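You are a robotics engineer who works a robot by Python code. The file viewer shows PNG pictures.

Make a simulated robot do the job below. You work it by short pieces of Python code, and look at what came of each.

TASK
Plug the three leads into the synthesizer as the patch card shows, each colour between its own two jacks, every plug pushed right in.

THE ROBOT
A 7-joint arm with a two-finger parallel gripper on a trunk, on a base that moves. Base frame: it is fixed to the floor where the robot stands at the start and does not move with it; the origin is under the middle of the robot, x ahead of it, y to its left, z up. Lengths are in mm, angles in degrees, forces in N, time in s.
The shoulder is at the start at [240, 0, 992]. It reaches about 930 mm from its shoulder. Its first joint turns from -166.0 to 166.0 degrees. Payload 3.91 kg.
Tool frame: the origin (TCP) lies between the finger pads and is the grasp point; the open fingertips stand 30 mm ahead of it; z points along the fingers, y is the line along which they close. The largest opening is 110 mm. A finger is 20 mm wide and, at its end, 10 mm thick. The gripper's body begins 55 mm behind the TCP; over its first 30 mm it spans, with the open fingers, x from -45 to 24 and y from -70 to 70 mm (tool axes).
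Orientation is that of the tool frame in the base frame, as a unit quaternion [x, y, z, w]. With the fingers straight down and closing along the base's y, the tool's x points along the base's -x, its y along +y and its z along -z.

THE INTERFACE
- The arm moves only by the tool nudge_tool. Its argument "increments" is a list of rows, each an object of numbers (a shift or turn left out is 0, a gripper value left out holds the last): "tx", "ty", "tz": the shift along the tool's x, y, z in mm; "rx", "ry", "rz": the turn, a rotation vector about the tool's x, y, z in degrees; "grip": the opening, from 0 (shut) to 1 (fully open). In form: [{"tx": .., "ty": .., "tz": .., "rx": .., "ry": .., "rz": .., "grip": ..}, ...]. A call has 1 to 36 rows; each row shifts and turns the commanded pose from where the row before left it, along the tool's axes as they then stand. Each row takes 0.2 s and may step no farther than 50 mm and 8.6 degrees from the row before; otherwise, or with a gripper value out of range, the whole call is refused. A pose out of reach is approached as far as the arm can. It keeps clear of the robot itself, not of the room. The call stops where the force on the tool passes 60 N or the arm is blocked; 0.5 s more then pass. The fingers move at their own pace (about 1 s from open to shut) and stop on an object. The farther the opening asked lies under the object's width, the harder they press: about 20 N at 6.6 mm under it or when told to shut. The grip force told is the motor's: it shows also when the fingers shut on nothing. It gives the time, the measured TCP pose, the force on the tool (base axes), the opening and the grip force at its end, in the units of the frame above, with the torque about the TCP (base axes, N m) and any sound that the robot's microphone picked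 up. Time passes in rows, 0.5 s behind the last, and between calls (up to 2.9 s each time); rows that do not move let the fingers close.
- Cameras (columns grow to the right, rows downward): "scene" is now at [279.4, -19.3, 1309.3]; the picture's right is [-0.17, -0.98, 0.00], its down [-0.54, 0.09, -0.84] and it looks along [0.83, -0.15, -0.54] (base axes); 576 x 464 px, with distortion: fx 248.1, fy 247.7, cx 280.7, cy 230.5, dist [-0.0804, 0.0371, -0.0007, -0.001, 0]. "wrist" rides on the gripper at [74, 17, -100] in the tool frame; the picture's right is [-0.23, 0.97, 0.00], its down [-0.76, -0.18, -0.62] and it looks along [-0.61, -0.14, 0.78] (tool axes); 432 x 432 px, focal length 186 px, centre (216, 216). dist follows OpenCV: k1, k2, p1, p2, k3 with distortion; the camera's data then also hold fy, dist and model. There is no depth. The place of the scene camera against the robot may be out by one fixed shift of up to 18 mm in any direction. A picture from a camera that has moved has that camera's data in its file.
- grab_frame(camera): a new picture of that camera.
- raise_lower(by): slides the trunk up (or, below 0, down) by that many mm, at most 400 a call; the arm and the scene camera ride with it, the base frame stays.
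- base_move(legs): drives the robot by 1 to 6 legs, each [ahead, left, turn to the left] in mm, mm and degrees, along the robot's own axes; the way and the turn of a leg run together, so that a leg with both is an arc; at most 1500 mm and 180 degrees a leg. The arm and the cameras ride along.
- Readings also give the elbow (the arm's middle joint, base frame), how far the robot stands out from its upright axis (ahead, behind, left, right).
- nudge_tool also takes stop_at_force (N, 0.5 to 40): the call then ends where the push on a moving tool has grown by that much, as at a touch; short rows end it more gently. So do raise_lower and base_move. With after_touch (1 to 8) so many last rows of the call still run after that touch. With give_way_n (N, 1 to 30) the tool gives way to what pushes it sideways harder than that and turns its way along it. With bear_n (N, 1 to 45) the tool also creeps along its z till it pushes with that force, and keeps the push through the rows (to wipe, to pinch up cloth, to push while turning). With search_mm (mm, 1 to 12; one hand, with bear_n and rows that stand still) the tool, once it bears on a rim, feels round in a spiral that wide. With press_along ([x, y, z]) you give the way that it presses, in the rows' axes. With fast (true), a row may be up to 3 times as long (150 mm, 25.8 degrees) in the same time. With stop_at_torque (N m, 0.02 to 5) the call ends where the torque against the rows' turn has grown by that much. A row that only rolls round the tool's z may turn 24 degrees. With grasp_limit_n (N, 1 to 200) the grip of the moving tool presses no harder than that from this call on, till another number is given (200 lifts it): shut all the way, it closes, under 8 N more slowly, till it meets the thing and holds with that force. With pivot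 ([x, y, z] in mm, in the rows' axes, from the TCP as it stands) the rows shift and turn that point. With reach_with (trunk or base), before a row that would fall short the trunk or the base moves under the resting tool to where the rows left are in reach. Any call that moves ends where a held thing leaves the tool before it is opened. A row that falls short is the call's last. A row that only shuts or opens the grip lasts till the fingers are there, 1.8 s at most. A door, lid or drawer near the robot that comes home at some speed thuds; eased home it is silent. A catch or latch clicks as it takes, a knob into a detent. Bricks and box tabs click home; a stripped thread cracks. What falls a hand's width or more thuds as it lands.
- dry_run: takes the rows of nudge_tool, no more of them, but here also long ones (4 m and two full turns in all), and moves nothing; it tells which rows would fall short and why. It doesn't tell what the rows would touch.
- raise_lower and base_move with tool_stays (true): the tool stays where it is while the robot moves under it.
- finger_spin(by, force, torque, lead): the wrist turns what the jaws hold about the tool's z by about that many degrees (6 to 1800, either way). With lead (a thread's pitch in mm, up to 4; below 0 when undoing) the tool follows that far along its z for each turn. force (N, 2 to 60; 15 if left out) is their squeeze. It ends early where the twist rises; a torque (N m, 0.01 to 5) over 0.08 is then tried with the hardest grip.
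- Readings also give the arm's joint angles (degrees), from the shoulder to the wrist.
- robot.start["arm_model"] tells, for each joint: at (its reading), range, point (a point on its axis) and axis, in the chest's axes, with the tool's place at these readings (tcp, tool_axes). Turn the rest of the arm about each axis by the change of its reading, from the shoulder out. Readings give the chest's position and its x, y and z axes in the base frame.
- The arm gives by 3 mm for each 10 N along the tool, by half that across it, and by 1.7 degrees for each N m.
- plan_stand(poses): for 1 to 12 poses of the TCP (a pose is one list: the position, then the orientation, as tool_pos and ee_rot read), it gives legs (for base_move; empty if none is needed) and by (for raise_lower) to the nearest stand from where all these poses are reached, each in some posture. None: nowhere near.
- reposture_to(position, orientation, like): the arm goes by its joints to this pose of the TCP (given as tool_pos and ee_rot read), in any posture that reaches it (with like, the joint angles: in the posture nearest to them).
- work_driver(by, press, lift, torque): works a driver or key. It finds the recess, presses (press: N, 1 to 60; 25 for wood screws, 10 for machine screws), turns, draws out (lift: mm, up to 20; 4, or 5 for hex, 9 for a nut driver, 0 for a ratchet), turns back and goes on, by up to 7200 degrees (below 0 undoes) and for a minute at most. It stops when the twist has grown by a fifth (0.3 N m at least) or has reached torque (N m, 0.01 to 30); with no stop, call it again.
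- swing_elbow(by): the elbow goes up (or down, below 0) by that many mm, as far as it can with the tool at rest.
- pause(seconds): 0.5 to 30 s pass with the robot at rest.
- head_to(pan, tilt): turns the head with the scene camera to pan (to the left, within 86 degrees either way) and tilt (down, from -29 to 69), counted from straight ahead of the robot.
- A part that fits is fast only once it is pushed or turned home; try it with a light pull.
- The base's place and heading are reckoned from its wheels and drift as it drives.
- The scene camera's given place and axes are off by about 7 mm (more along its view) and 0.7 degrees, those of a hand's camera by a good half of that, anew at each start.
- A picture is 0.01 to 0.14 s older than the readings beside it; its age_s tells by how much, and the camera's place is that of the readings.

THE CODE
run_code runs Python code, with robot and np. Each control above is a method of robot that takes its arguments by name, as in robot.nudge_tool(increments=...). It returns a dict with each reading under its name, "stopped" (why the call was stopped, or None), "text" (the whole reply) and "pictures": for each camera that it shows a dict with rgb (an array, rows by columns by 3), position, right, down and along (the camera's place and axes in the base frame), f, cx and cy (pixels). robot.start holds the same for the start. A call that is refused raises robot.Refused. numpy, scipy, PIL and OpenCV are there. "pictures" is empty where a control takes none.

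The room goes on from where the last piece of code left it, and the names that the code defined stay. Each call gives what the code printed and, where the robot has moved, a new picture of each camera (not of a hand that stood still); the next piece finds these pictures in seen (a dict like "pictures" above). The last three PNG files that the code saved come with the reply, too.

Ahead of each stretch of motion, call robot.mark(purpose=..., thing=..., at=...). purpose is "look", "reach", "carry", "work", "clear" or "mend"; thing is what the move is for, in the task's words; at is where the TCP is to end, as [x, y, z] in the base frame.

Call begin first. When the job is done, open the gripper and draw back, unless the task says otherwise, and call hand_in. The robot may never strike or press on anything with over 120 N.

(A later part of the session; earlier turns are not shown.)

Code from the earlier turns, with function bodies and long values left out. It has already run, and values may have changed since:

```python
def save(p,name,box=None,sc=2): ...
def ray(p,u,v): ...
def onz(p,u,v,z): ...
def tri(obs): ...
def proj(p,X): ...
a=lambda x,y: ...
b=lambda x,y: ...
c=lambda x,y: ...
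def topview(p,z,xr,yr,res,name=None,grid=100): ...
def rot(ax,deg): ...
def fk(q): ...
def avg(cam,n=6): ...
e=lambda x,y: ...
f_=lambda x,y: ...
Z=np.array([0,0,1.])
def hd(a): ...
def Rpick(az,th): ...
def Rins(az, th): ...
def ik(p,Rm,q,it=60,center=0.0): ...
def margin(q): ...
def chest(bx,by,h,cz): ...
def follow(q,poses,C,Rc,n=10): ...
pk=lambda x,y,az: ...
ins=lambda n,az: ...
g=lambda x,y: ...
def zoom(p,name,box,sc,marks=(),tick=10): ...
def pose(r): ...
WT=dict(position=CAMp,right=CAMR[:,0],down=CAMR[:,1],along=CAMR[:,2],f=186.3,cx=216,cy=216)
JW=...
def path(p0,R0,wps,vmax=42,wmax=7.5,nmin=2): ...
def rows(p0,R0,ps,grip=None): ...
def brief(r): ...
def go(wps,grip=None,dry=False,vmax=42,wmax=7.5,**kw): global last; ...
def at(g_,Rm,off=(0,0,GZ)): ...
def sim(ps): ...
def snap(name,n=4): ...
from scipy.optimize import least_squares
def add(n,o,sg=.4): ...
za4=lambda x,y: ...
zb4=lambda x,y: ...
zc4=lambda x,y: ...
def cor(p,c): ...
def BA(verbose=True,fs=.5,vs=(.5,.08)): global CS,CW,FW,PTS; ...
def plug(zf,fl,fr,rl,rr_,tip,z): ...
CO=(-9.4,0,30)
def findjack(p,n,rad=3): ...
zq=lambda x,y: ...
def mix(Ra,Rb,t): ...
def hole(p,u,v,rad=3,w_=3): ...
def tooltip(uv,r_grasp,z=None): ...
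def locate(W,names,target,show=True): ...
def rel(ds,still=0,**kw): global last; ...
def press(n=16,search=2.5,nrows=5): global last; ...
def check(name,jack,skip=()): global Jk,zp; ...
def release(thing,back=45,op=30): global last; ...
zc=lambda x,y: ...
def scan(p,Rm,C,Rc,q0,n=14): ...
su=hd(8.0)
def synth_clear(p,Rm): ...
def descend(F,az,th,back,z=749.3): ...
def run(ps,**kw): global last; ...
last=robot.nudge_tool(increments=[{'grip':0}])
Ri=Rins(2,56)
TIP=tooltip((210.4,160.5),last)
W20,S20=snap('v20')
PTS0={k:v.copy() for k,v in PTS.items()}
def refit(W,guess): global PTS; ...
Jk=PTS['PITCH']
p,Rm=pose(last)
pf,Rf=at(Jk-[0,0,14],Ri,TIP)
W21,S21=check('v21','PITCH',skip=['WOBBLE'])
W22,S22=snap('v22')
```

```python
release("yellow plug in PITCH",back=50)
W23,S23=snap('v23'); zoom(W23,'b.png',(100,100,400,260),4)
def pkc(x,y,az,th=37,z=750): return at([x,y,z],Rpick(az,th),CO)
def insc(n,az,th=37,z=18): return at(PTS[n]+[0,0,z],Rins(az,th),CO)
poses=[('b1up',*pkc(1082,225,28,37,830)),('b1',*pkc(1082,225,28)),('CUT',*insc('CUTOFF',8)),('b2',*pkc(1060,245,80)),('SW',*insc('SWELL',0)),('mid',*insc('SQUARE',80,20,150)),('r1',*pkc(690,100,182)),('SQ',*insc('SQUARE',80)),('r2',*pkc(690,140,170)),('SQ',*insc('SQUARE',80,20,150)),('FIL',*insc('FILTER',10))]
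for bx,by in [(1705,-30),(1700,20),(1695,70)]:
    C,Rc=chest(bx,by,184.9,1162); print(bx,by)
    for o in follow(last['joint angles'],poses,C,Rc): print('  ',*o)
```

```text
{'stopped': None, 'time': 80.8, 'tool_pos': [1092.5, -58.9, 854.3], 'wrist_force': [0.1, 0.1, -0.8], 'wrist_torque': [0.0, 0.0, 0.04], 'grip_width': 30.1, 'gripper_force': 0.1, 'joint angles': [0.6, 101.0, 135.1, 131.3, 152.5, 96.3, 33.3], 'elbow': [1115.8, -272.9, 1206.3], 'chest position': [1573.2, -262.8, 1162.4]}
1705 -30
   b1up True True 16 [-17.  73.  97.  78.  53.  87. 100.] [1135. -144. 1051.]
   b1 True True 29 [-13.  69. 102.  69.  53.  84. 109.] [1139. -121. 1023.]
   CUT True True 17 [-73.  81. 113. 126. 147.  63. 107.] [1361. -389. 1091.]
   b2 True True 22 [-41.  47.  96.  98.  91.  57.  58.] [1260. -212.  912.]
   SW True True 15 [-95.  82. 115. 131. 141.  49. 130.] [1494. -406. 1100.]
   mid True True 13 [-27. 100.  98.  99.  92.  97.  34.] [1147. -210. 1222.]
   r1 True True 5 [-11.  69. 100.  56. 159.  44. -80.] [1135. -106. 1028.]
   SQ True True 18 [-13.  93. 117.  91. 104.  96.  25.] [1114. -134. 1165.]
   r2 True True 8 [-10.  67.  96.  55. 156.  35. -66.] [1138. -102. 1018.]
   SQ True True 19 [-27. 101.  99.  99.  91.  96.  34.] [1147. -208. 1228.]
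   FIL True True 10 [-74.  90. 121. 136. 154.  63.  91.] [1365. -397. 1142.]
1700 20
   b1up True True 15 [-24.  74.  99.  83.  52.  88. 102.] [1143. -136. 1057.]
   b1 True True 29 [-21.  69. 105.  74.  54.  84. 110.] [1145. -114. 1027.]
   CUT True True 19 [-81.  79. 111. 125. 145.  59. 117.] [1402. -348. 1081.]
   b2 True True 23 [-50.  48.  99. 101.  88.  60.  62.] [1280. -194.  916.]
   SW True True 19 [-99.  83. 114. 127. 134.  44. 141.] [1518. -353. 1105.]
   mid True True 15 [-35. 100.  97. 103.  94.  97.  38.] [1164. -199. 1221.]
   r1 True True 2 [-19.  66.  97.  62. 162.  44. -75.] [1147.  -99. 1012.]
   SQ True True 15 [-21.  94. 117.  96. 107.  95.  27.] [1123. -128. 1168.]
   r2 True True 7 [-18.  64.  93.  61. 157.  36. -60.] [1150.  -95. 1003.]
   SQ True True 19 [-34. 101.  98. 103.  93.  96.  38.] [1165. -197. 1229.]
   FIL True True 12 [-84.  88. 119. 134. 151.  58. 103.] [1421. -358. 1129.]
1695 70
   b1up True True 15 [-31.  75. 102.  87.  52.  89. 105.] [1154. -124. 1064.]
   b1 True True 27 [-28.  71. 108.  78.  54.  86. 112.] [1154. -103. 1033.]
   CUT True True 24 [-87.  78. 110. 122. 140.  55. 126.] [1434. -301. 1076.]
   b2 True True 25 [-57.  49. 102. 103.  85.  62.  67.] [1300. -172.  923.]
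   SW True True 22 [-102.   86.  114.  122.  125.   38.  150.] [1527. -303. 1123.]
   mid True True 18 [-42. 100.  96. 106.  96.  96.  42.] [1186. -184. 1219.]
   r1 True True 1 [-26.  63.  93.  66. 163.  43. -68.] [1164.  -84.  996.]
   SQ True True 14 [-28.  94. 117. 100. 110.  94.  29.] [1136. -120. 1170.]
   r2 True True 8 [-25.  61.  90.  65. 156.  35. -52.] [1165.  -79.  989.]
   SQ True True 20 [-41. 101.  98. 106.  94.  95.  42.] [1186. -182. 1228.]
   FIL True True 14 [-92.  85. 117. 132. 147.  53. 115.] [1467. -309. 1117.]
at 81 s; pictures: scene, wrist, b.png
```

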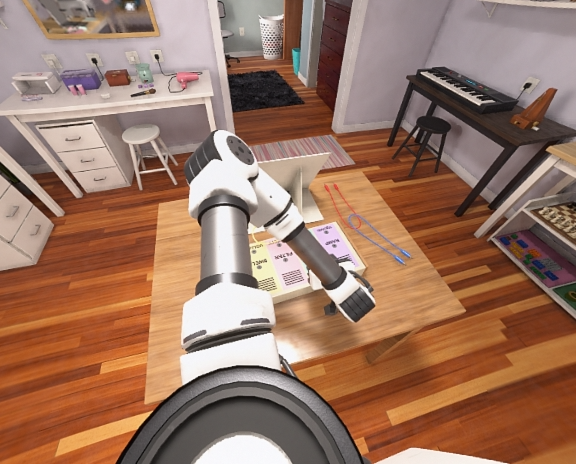

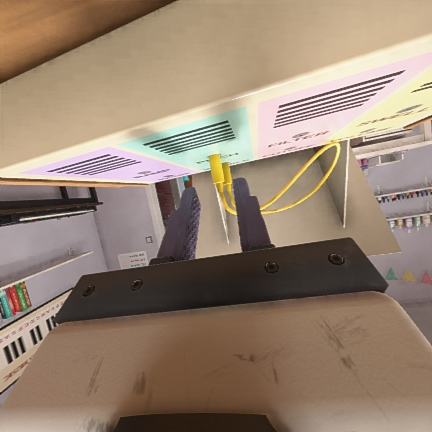

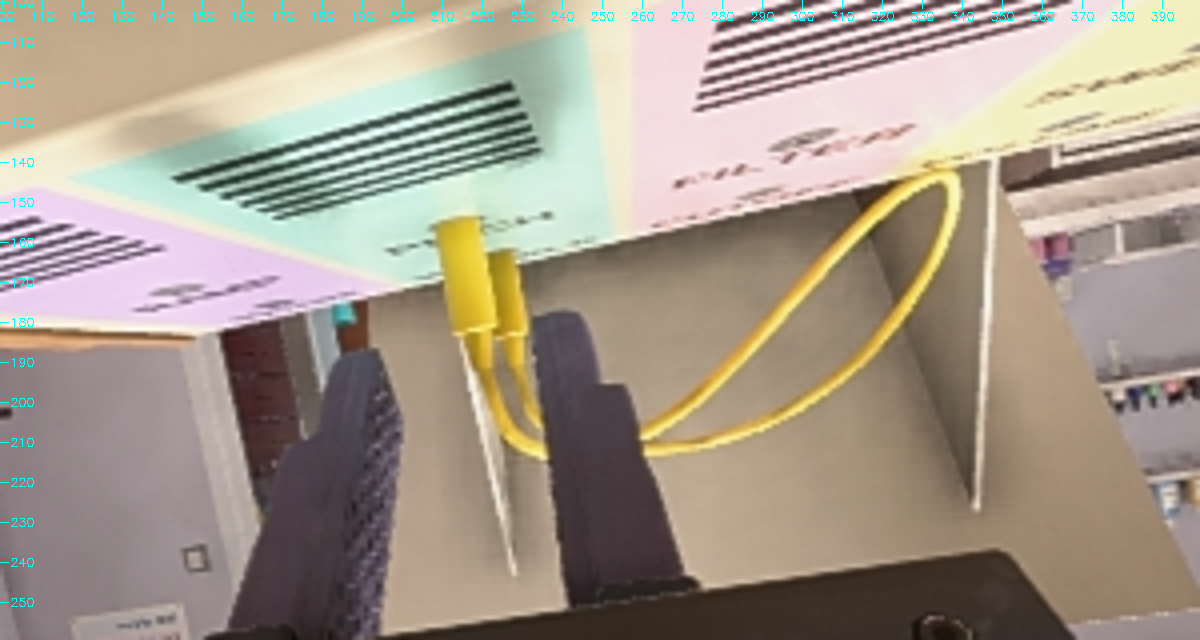

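```python
robot.mark(purpose="reach",thing="first plug of the blue lead",at=[1066,218,776])
last=robot.base_move(legs=[[-8,-235,0]]); brief(last); print(last['robot x, y, heading'])
W24,S24=snap('v24')
topview(cor(S24,CS),756,(650,1250),(-350,350),.6,'a.png',50);
p,Rm=pose(last); Rb=Rpick(28,37)
wp=[at([1080,205,850],mix(Rm,Rb,.5),CO),at([1082,229,800],Rb,CO)]
ps=go(wp,dry=True); sim(ps)
```

```text
{'stopped': None, 'time': 83.3, 'tool_pos': [1078.5, 177.2, 854.3], 'wrist_force': [-1.2, 0.1, 0.3], 'wrist_torque': [0.0, -0.03, -0.02], 'grip_width': 30.1, 'gripper_force': 0.1, 'joint angles': [0.6, 100.9, 135.1, 131.1, 152.5, 96.3, 33.4], 'elbow': [1102.7, -35.1, 1205.3], 'chest position': [1560.0, -28.0, 1162.3]}
[1699.2, -16.1, -175.3]
16 every row is in reach
2 True [ -9. 102. 122. 132. 139.  84.  42.] tcp [1086.  187.  869.] wrist [1223.  190. 1022.] elb [1107.  -91. 1219.]
5 True [-19.  97. 109. 126. 116.  73.  59.] tcp [1091.  198.  878.] wrist [1158.  189. 1072.] elb [1118. -149. 1194.]
8 True [-24.  87. 101. 115.  94.  74.  76.] tcp [1091.  207.  878.] wrist [1080.  179. 1081.] elb [1127. -175. 1138.]
11 True [-23.  78.  98. 100.  75.  78.  89.] tcp [1083.  215.  861.] wrist [ 998.  163. 1040.] elb [1134. -170. 1081.]
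14 True [-19.  70.  97.  80.  58.  85. 100.] tcp [1068.  220.  831.] wrist [930. 146. 963.] elb [1138. -141. 1036.]
15 True [-18.  69.  98.  77.  56.  87. 102.] tcp [1066.  220.  826.] wrist [921. 144. 949.] elb [1138. -134. 1032.]
at 83 s; pictures: scene, wrist, a.png
```

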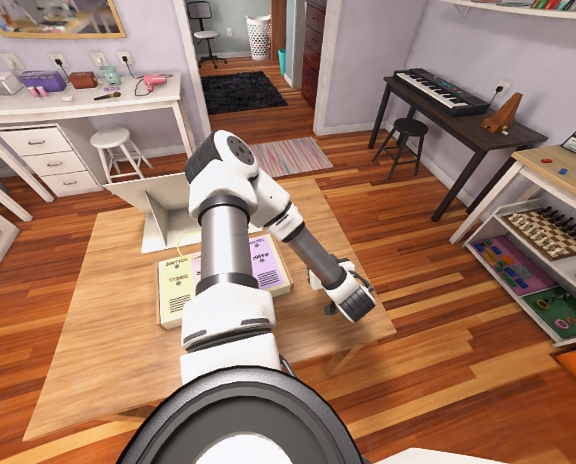

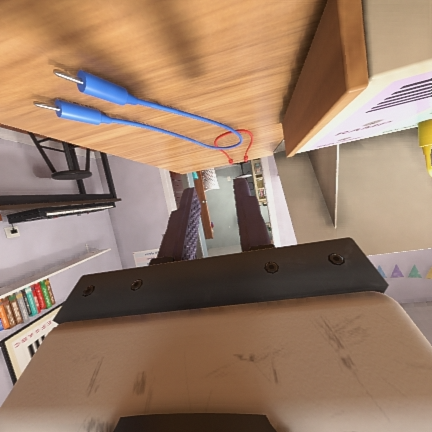

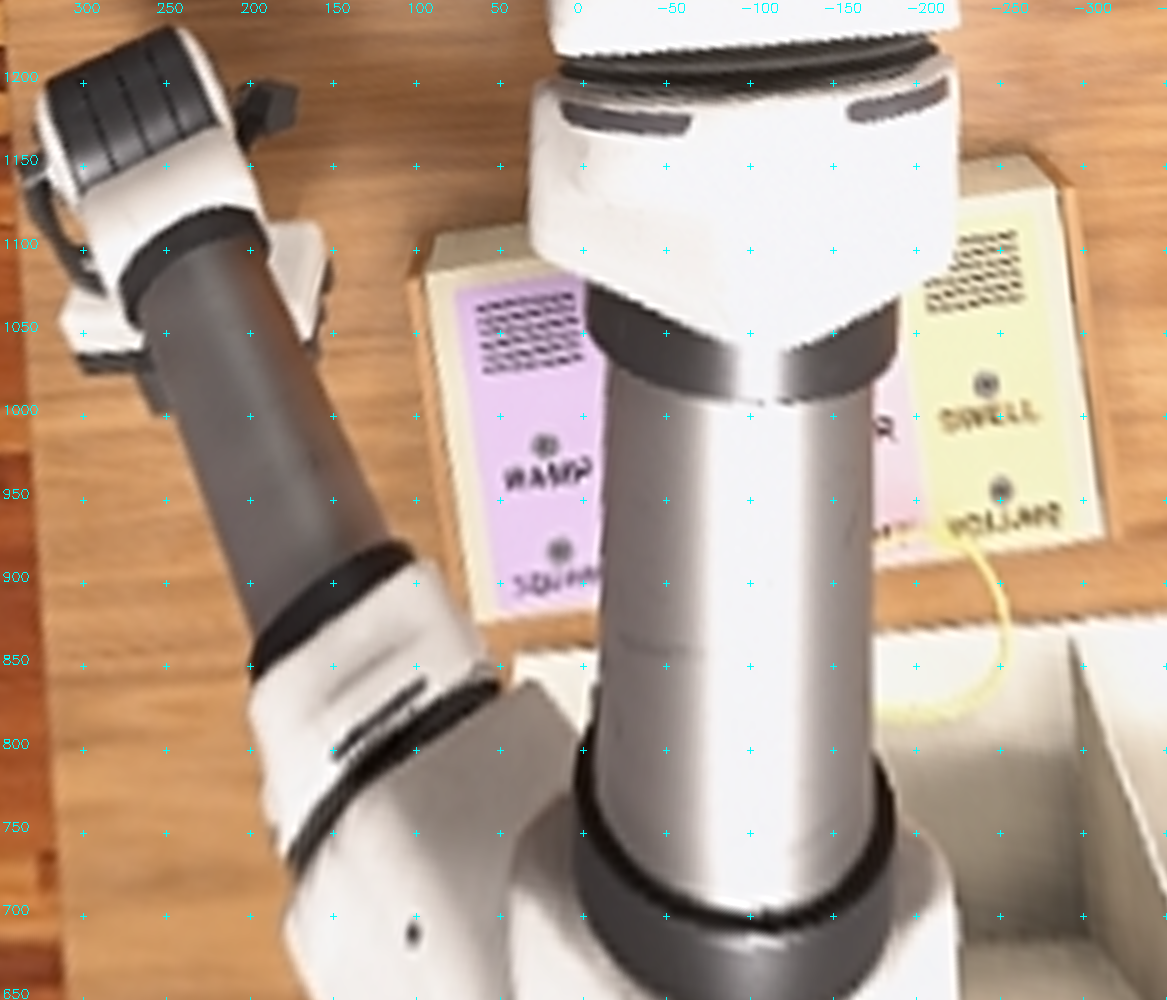

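```python
Wc=cor(W24,CW); T=onz(Wc,53,71.5,756);F=onz(Wc,80,81,756);Rr=onz(Wc,125,96,756); print(T,F,Rr,np.degrees(np.arctan2(*(T-Rr)[1::-1])))
go([at([1078,205,850],mix(Rm,Rb,.5),CO),at([1075,229,780],Rb,CO)])
W25,S25=snap('v25')
zp=zoom(cor(W25,CW),'a.png',(170,150,270,250),10,tick=5)
zoom(S25,'c.png',(140,170,380,340),5);
```

```text
[1102.31  249.48  756.  ] [1090.53  243.11  756.  ] [1065.23  228.33  756.  ] 29.694194906009713
{'stopped': None, 'time': 87.7, 'tool_pos': [1057.9, 219.6, 805.3], 'wrist_force': [-0.7, -0.6, -0.2], 'wrist_torque': [0.02, -0.01, -0.01], 'grip_width': 30.1, 'gripper_force': 0.0, 'joint angles': [-16.0, 72.5, 103.8, 73.1, 50.4, 83.6, 107.3], 'elbow': [1129.0, -122.4, 1045.9], 'chest position': [1560.0, -27.5, 1162.6]}
rows 16 err [-0.94 -0.81 -0.26] [-0.14 -0.16 -0.15]
at 88 s; pictures: scene, wrist, a.png, c.png
```

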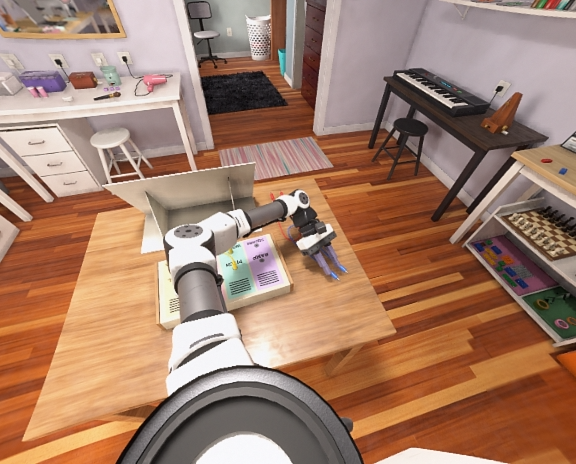

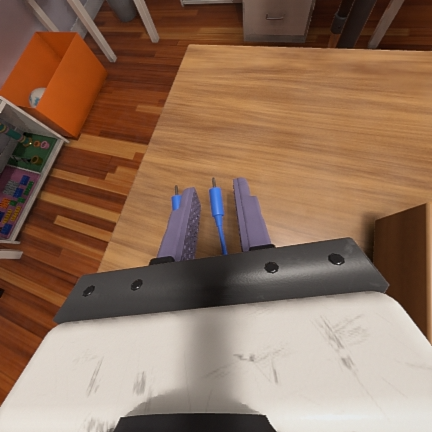

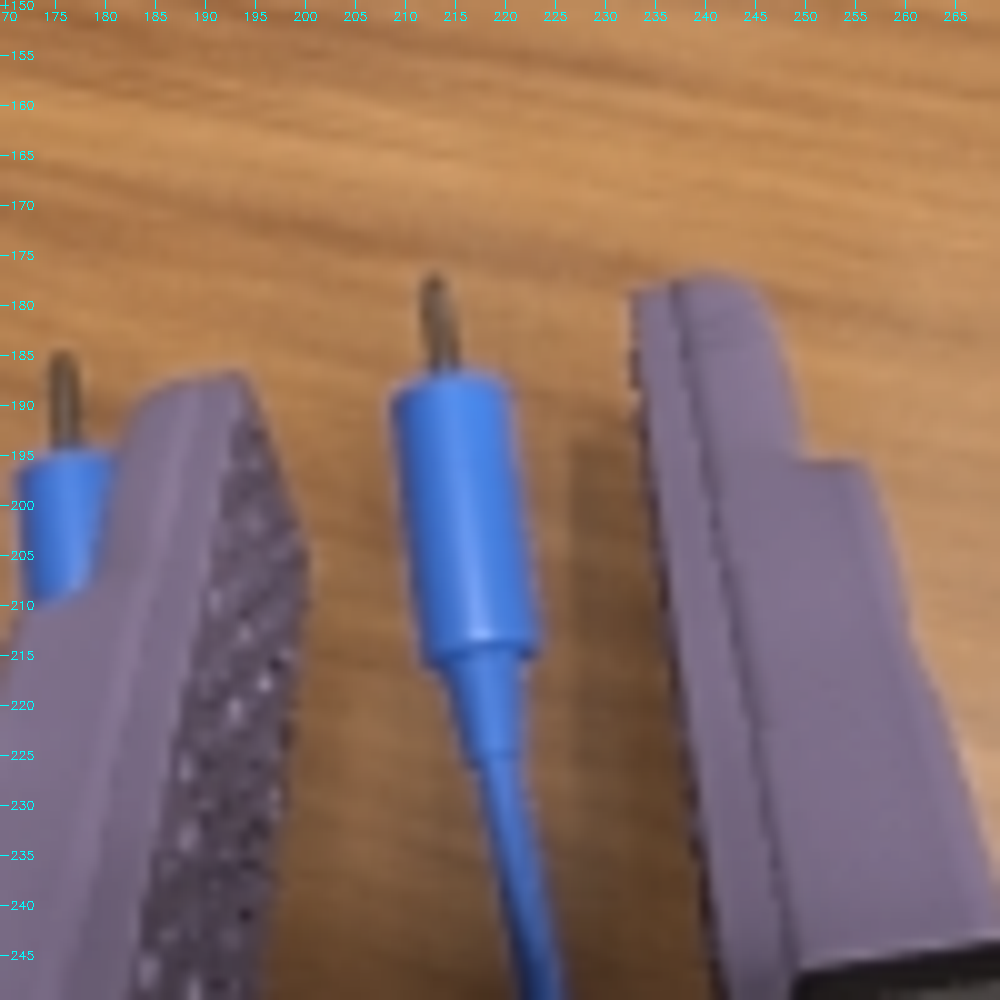

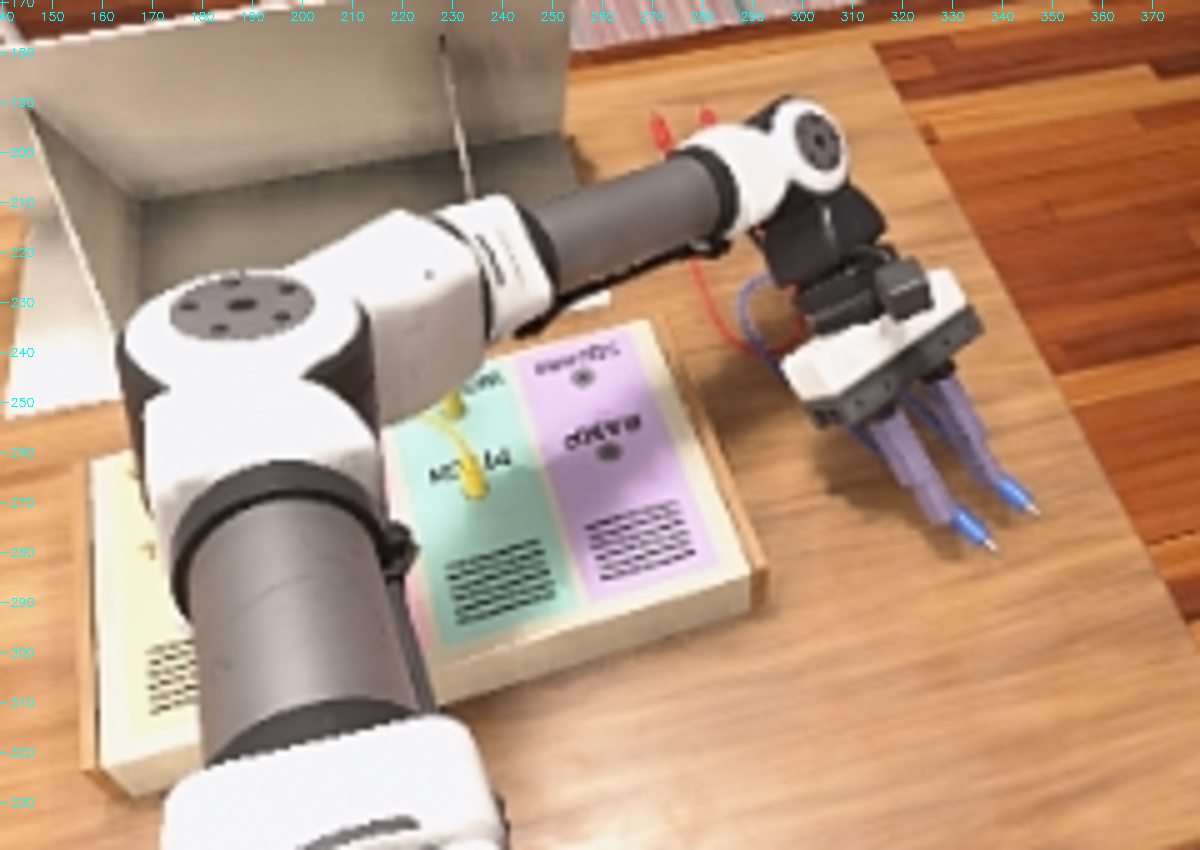

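```python
F,Rr,T,az=plug(zp,(391,399),(509,385),(424,668),(541,650),(434,273),756)
print('twin',onz(*zp(63,350),756),onz(*zp(68,468),756))
run(descend(F,az,37,18,748.5),stop_at_force=3)
p,Rm=pose(last)
if (p+Rm@CO)[2]<752.5:
    last=robot.nudge_tool(increments=[{'grip':0}]); brief(last)
W26,S26=snap('v26')
zp=zoom(W26,'a.png',(185,150,255,240),11,marks=[],tick=5)
```

```text
front [1092.01  240.9   756.  ] rear [1067.04  228.14  756.  ] tip [1103.76  247.04  756.  ] dia 12.1 11.6 len 28.0 pin 13.3 az 27.1 27.2
twin [1084.77  282.61  756.  ] [1072.79  276.82  756.  ]
{'stopped': "stopped in row 10: the force on the tool changed by as much as was asked; the commanded pose now lies on the row's line, as far along as the tool got", 'time': 90.4, 'tool_pos': [1061.1, 225.2, 775.6], 'wrist_force': [0.4, -0.4, 1.2], 'wrist_torque': [0.0, -0.02, -0.03], 'grip_width': 30.1, 'gripper_force': 0.0, 'joint angles': [-13.9, 69.9, 104.5, 69.2, 51.7, 83.4, 109.9], 'elbow': [1132.6, -108.7, 1029.8], 'chest position': [1560.1, -27.5, 1162.6]}
  > stopped in row 10: the force on the tool changed by as much as was asked; the commanded pose now lies on the row's line, as far along as the tool got
corner [1077.4   233.52  750.04] err [1.36 0.91 1.54]
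{'stopped': None, 'time': 91.7, 'tool_pos': [1061.1, 225.2, 775.6], 'wrist_force': [-0.4, -0.1, 0.2], 'wrist_torque': [0.03, -0.01, -0.01], 'grip_width': 10.8, 'gripper_force': 20.0, 'joint angles': [-13.9, 69.9, 104.5, 69.2, 51.7, 83.4, 109.9], 'elbow': [1132.6, -108.7, 1029.8], 'chest position': [1560.0, -27.5, 1162.6]}
  > mean force: [0.12, -0.05, 0.07]
at 92 s; pictures: scene, wrist, a.png
```

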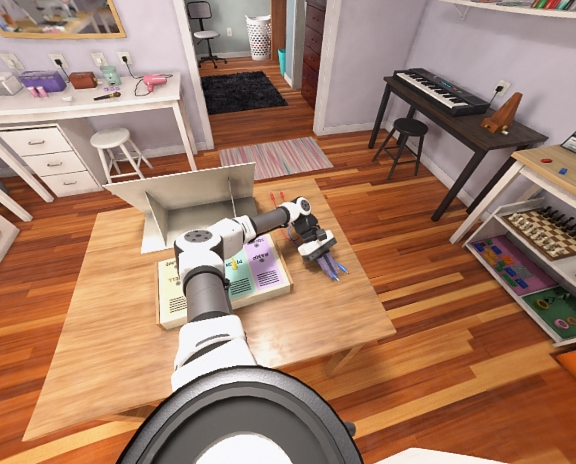

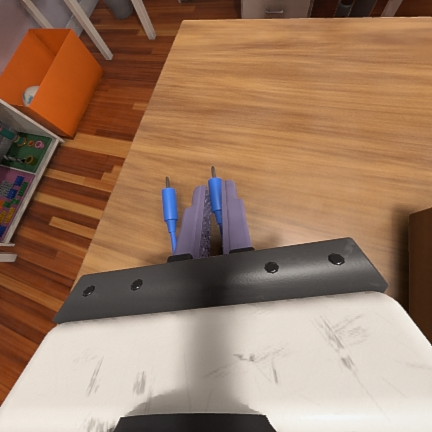

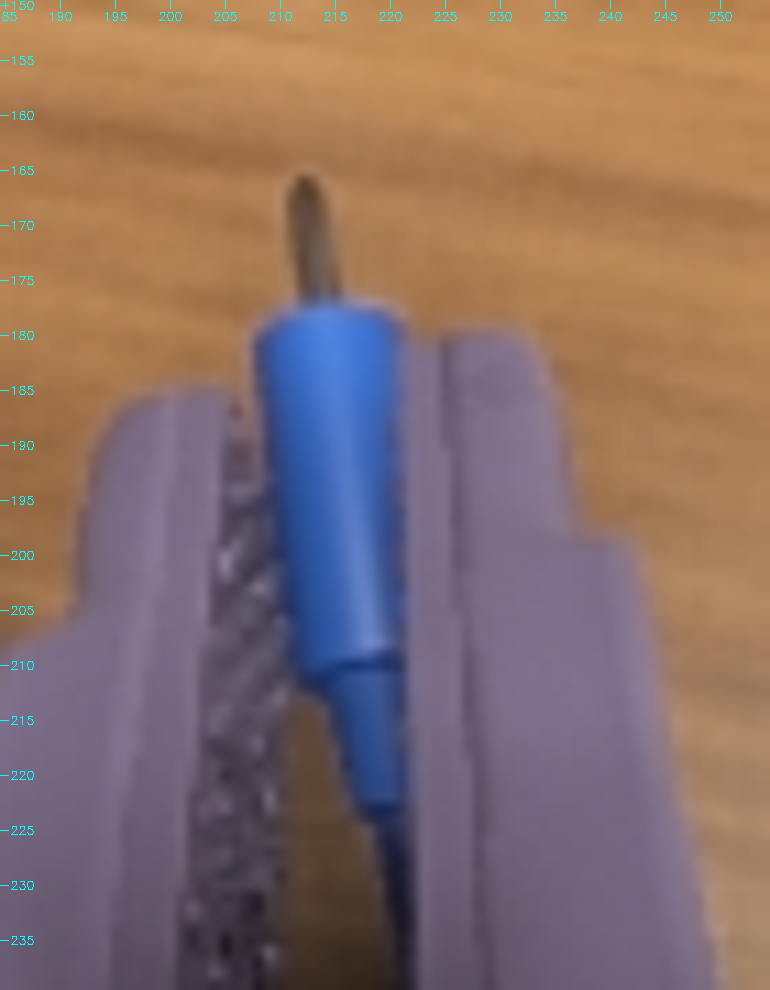

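```python
TIP=tooltip((212.1,165.4),last); print(TIP)
p,Rm=pose(last); Ri=Rins(3,37); Jk=PTS['CUTOFF']
wp=[at([1105,235,815],mix(Rm,Ri,.15),TIP),at([1095,70,840],mix(Rm,Ri,.68),TIP),at([1080,-90,830],mix(Rm,Ri,.97),TIP),at([1035,-152,822],Ri,TIP)]
ps=go(wp,dry=True,vmax=30,wmax=6); sim(ps)
def ok(wp,**kw):
    p0,R0=pose(last); t=robot.dry_run(increments=rows(p0,R0,path(p0,R0,wp,**kw)))['text']; return t.startswith('every row')
assert ok(wp,vmax=30,wmax=6)
robot.mark(purpose="carry",thing="blue plug to the CUTOFF jack",at=[float(x) for x in at(Jk-[0,0,13],Ri,TIP)[0]])
go(wp,vmax=30,wmax=6)
W27,S27=snap('v27')
zoom(cor(W27,CW),'a.png',(0,60,432,280),3.2,marks=[PTS[n] for n in JW]);
zoom(S27,'c.png',(140,170,380,340),5);
```

```text
[14.52 -0.1  51.83]
19 every row is in reach
2 True [-19.  79. 103.  87.  59.  79. 100.] tcp [1065.  216.  845.] wrist [ 948.  156. 1002.] elb [1124. -147. 1089.]
5 True [-27.  86. 101. 105.  75.  76.  92.] tcp [1074.  177.  874.] wrist [1007.  138. 1064.] elb [1137. -193. 1129.]
8 True [-38.  90. 101. 122.  93.  75.  87.] tcp [1084.  111.  890.] wrist [1077.   91. 1094.] elb [1171. -253. 1159.]
11 True [-51.  94. 105. 137. 114.  74.  85.] tcp [1092.   33.  892.] wrist [1144.   28. 1090.] elb [1228. -313. 1178.]
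14 True [-70.  95. 114. 146. 139.  67.  91.] tcp [1097.  -66.  884.] wrist [1200.  -62. 1061.] elb [1336. -375. 1181.]
17 True [-81.  95. 117. 139. 146.  55. 102.] tcp [1064. -141.  874.] wrist [1186. -135. 1038.] elb [1400. -392. 1178.]
18 True [-81.  94. 116. 137. 146.  54. 104.] tcp [1055. -151.  872.] wrist [1178. -145. 1036.] elb [1403. -392. 1172.]
{'stopped': None, 'time': 96.0, 'tool_pos': [1056.7, -152.2, 871.6], 'wrist_force': [0.8, 0.3, -0.6], 'wrist_torque': [-0.02, -0.02, 0.0], 'grip_width': 10.8, 'gripper_force': 20.4, 'joint angles': [-75.9, 104.2, 121.8, 137.5, 149.4, 47.7, 91.5], 'elbow': [1372.7, -377.7, 1233.5], 'chest position': [1560.1, -27.5, 1162.7]}
rows 19 err [ 2.13 -1.13 -0.53] [ 0.   -0.02  0.26]
at 96 s; pictures: scene, wrist, a.png, c.png
```

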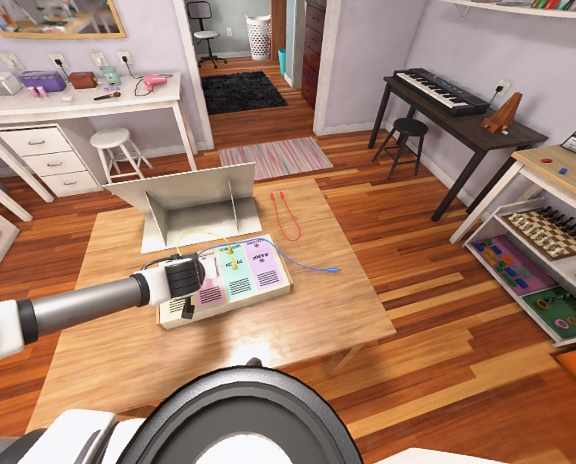

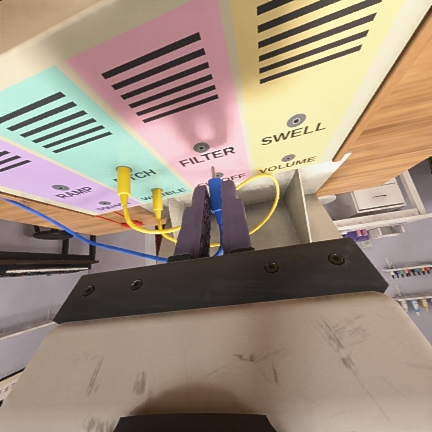

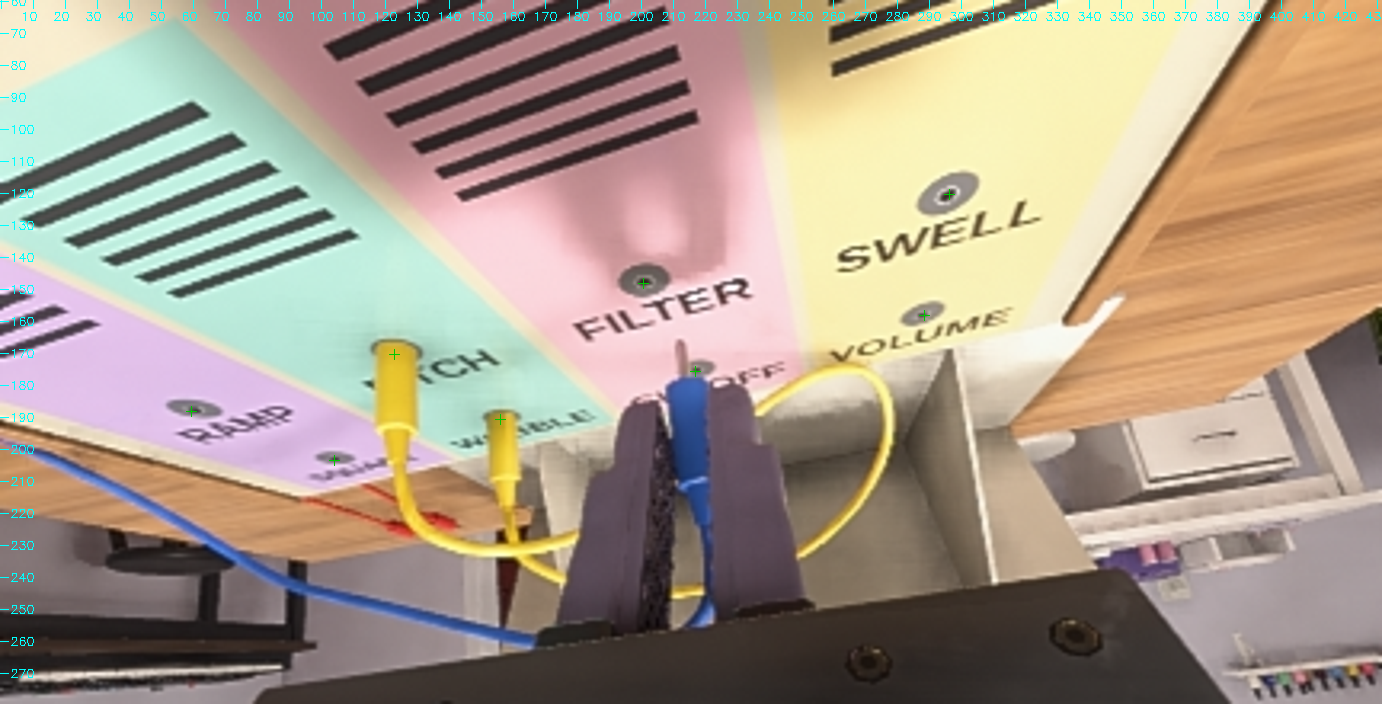

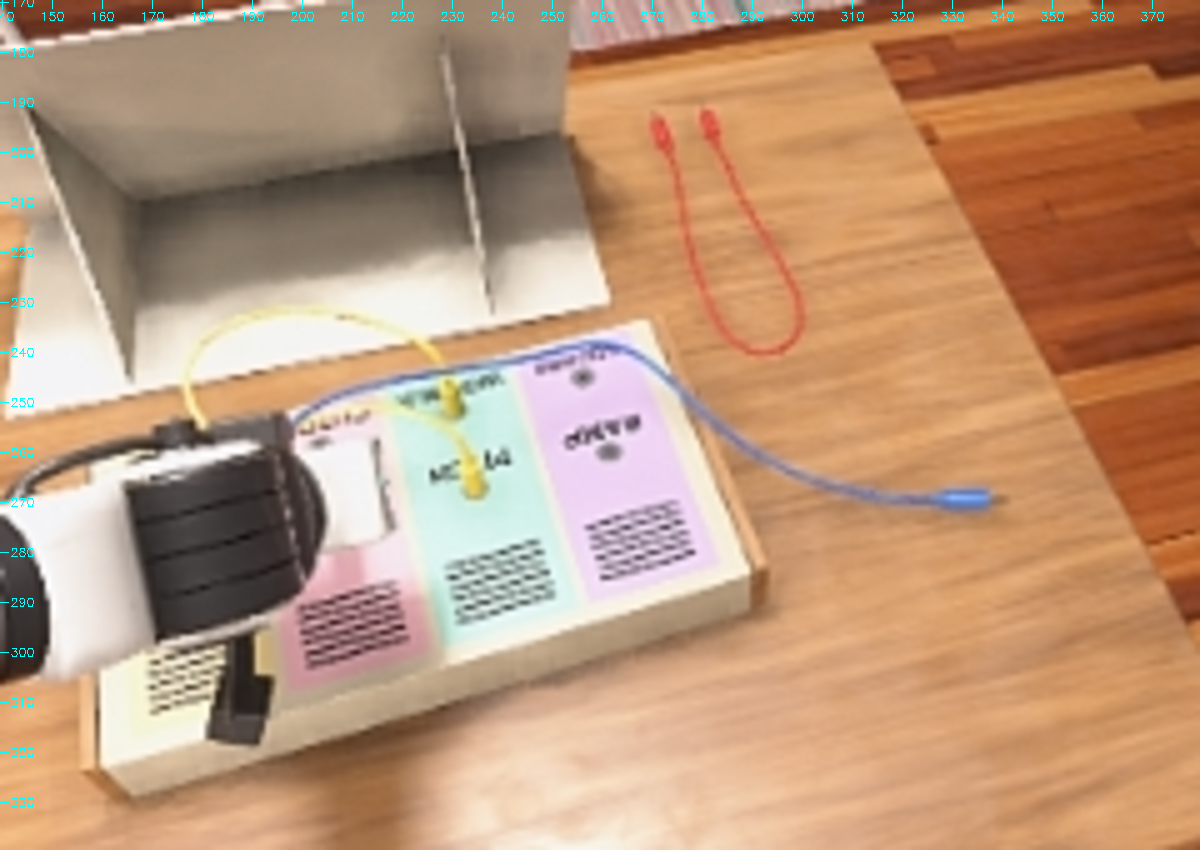

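```python
refit(W27,dict(FILTER=(201,148),RAMP=(60,188),SQUARE=(104,203),SWELL=(296,120),VOLUME=(288,158)))
Jk=PTS['CUTOFF']
go([at(Jk+[40,2,8],Ri,TIP),at(Jk+[0,0,4],Ri,TIP)],vmax=12)
W28,S28=check('v28','CUTOFF',skip=['WOBBLE','PITCH'])
zoom(cor(W28,CW),'b.png',(0,60,432,280),3.2,marks=[PTS[n] for n in JW]);
```

```text
drift [-1.55  1.42  1.78 -0.29  0.01  0.02  0.04] res [ 0.03  0.36 -0.17 -0.32  0.31  0.1  -0.01 -0.22 -0.08  0.07]
{'stopped': None, 'time': 98.1, 'tool_pos': [993.3, -151.5, 856.0], 'wrist_force': [0.5, -0.3, -0.6], 'wrist_torque': [-0.03, 0.0, 0.0], 'grip_width': 10.8, 'gripper_force': 19.7, 'joint angles': [-67.8, 101.8, 121.9, 126.2, 145.3, 44.5, 93.9], 'elbow': [1321.3, -365.1, 1216.5], 'chest position': [1560.1, -27.5, 1162.7]}
rows 7 err [0.53 0.73 0.93] [-0.   0.2 -0.1]
view corr [-0.24  1.03 -0.2  -0.02 -0.3   0.04] {'SQUARE': (array([ 65.3, 198.4]), array([-0.8, -0.3])), 'FILTER': (array([181.1, 105.1]), array([0.4, 0.6])), 'VOLUME': (array([313.7, 131. ]), array([ 0.2, -0. ])), 'SWELL': (array([343.7,  48.1]), array([-0.2, -0.2]))}
jack [ 974.25 -152.7   799.65] tip [ 973.55 -152.4   805.94] d [ 0.7  -0.3  -6.29]
at 98 s; pictures: scene, wrist, a.png, b.png
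```

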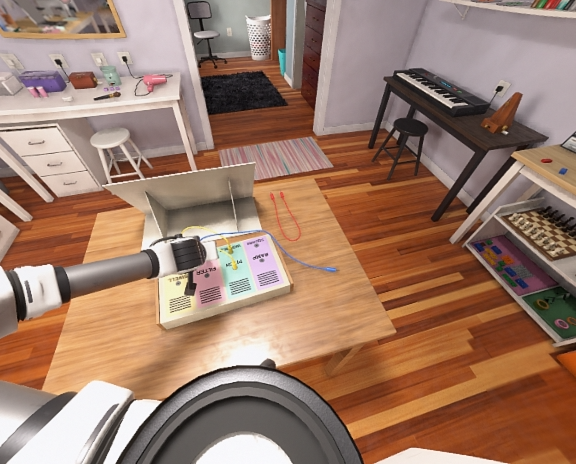

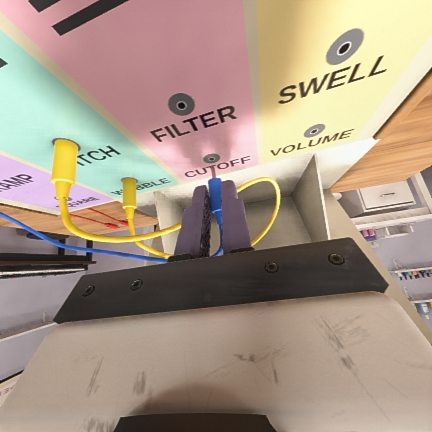

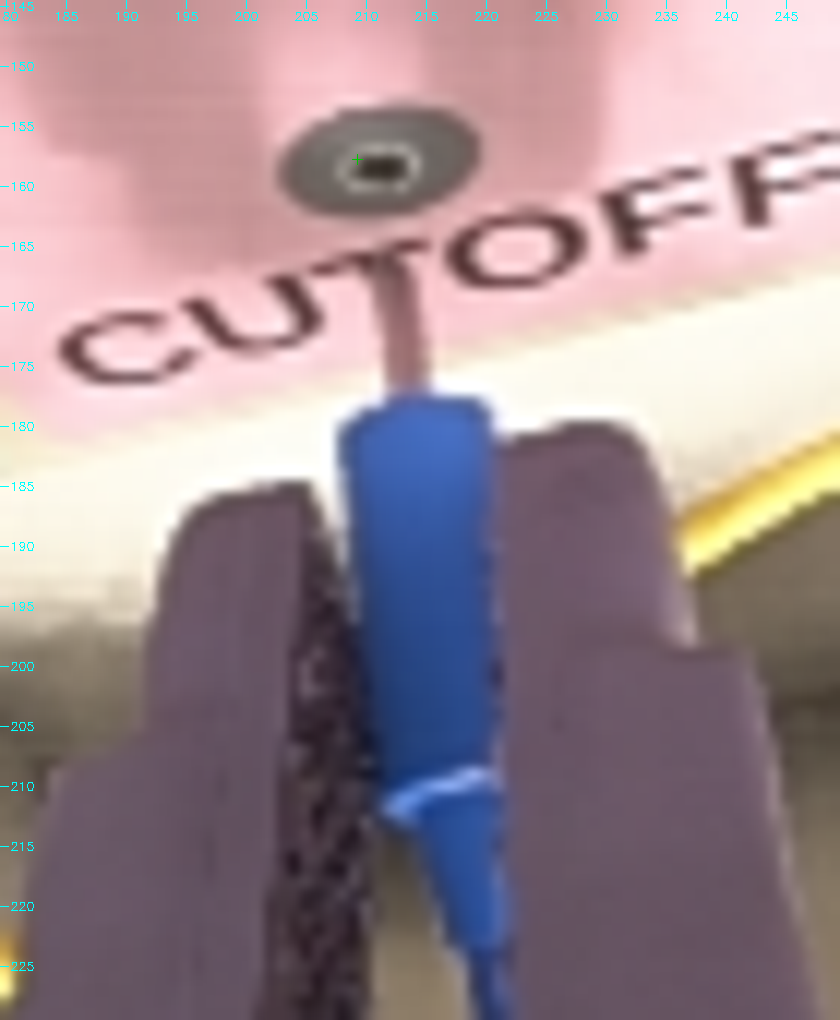

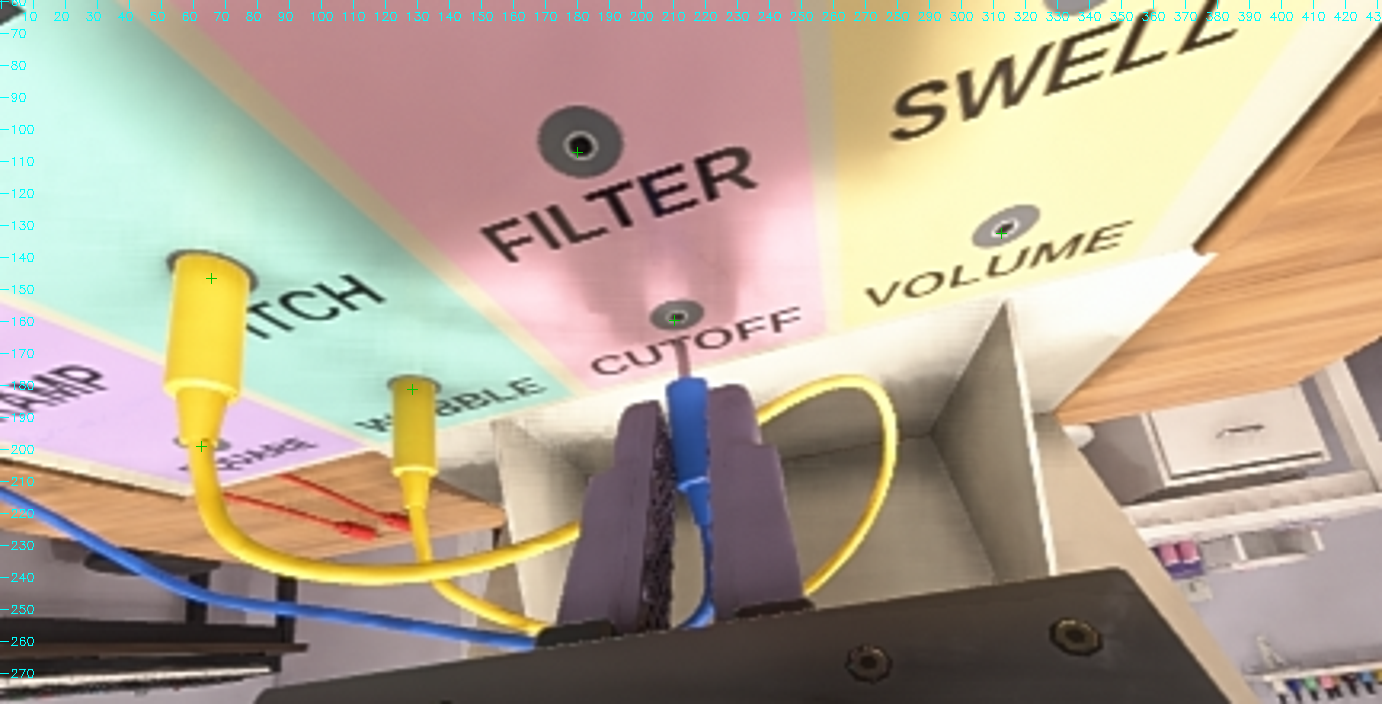

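```python
def insert(W,names,jack,thing):
    global Jk
    X,ob=locate(W,names,jack); p,Rm=pose(last); Jk=p+Rm@X; d=Rm@(X-TIP); print('d',d)
    assert np.linalg.norm(d[:2])<3
    robot.mark(purpose="work",thing=thing,at=[float(x) for x in p+d-[0,0,14]])
    n=int(np.ceil((-d[2]+4)/1.5))
    rel([[d[0],d[1],-1.5]]+[[0,0,-1.5]]*(n-1),stop_at_force=4)
    press(16,3)
insert(W28,['CUTOFF','FILTER','VOLUME','SWELL'],'CUTOFF',"push the blue plug into CUTOFF")
W29,S29=snap('v29');zoom(W29,'a.png',(150,145,280,265),8,tick=5);
topview(cor(S29,CS),756,(850,1200),(0,350),.35,'b.png',50);
```

```text
view corr [-0.58  0.94  0.18 -0.03 -0.04 -0.02] {'CUTOFF': (array([211.3, 158.5]), array([-0.3, -0.1])), 'FILTER': (array([181.1, 105.1]), array([0.2, 0.2])), 'VOLUME': (array([313.7, 131. ]), array([-0.1,  0.1])), 'SWELL': (array([343.7,  48.1]), array([ 0. , -0.1]))}
d [ 1.12 -0.   -6.18]
{'stopped': "stopped in row 7: the force on the tool changed by as much as was asked; the commanded pose now lies on the row's line, as far along as the tool got", 'time': 100.2, 'tool_pos': [995.1, -152.0, 847.8], 'wrist_force': [1.4, 0.6, 0.5], 'wrist_torque': [-0.01, -0.04, 0.04], 'grip_width': 10.8, 'gripper_force': 20.1, 'joint angles': [-67.8, 100.8, 122.5, 126.0, 146.4, 44.8, 93.7], 'elbow': [1328.2, -368.4, 1211.9], 'chest position': [1560.1, -27.5, 1162.6]}
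  > stopped in row 7: the force on the tool changed by as much as was asked; the commanded pose now lies on the row's line, as far along as the tool got
tip [ 975.35 -152.9   797.74]
{'stopped': 'stopped in row 5: it sank and bears again, or is held from two sides; the commanded pose is now the measured one', 'time': 104.1, 'tool_pos': [996.6, -151.6, 836.0], 'wrist_force': [1.9, 0.4, 2.7], 'wrist_torque': [-0.02, 0.03, 0.02], 'grip_width': 10.8, 'gripper_force': 20.0, 'joint angles': [-68.7, 97.4, 123.6, 125.8, 152.1, 46.3, 92.4], 'elbow': [1327.9, -371.5, 1189.7], 'chest position': [1560.5, -27.4, 1162.5]}
  > mean force: [1.92, -0.2, 7.03]
  > the tool went since the first touch: [1.8, -0.1, -13.4]
  > heard: snap
  > stopped in row 5: it sank and bears again, or is held from two sides; the commanded pose is now the measured one
tip [ 975.35 -152.76  786.56]
at 104 s; pictures: scene, wrist, a.png, b.png
```

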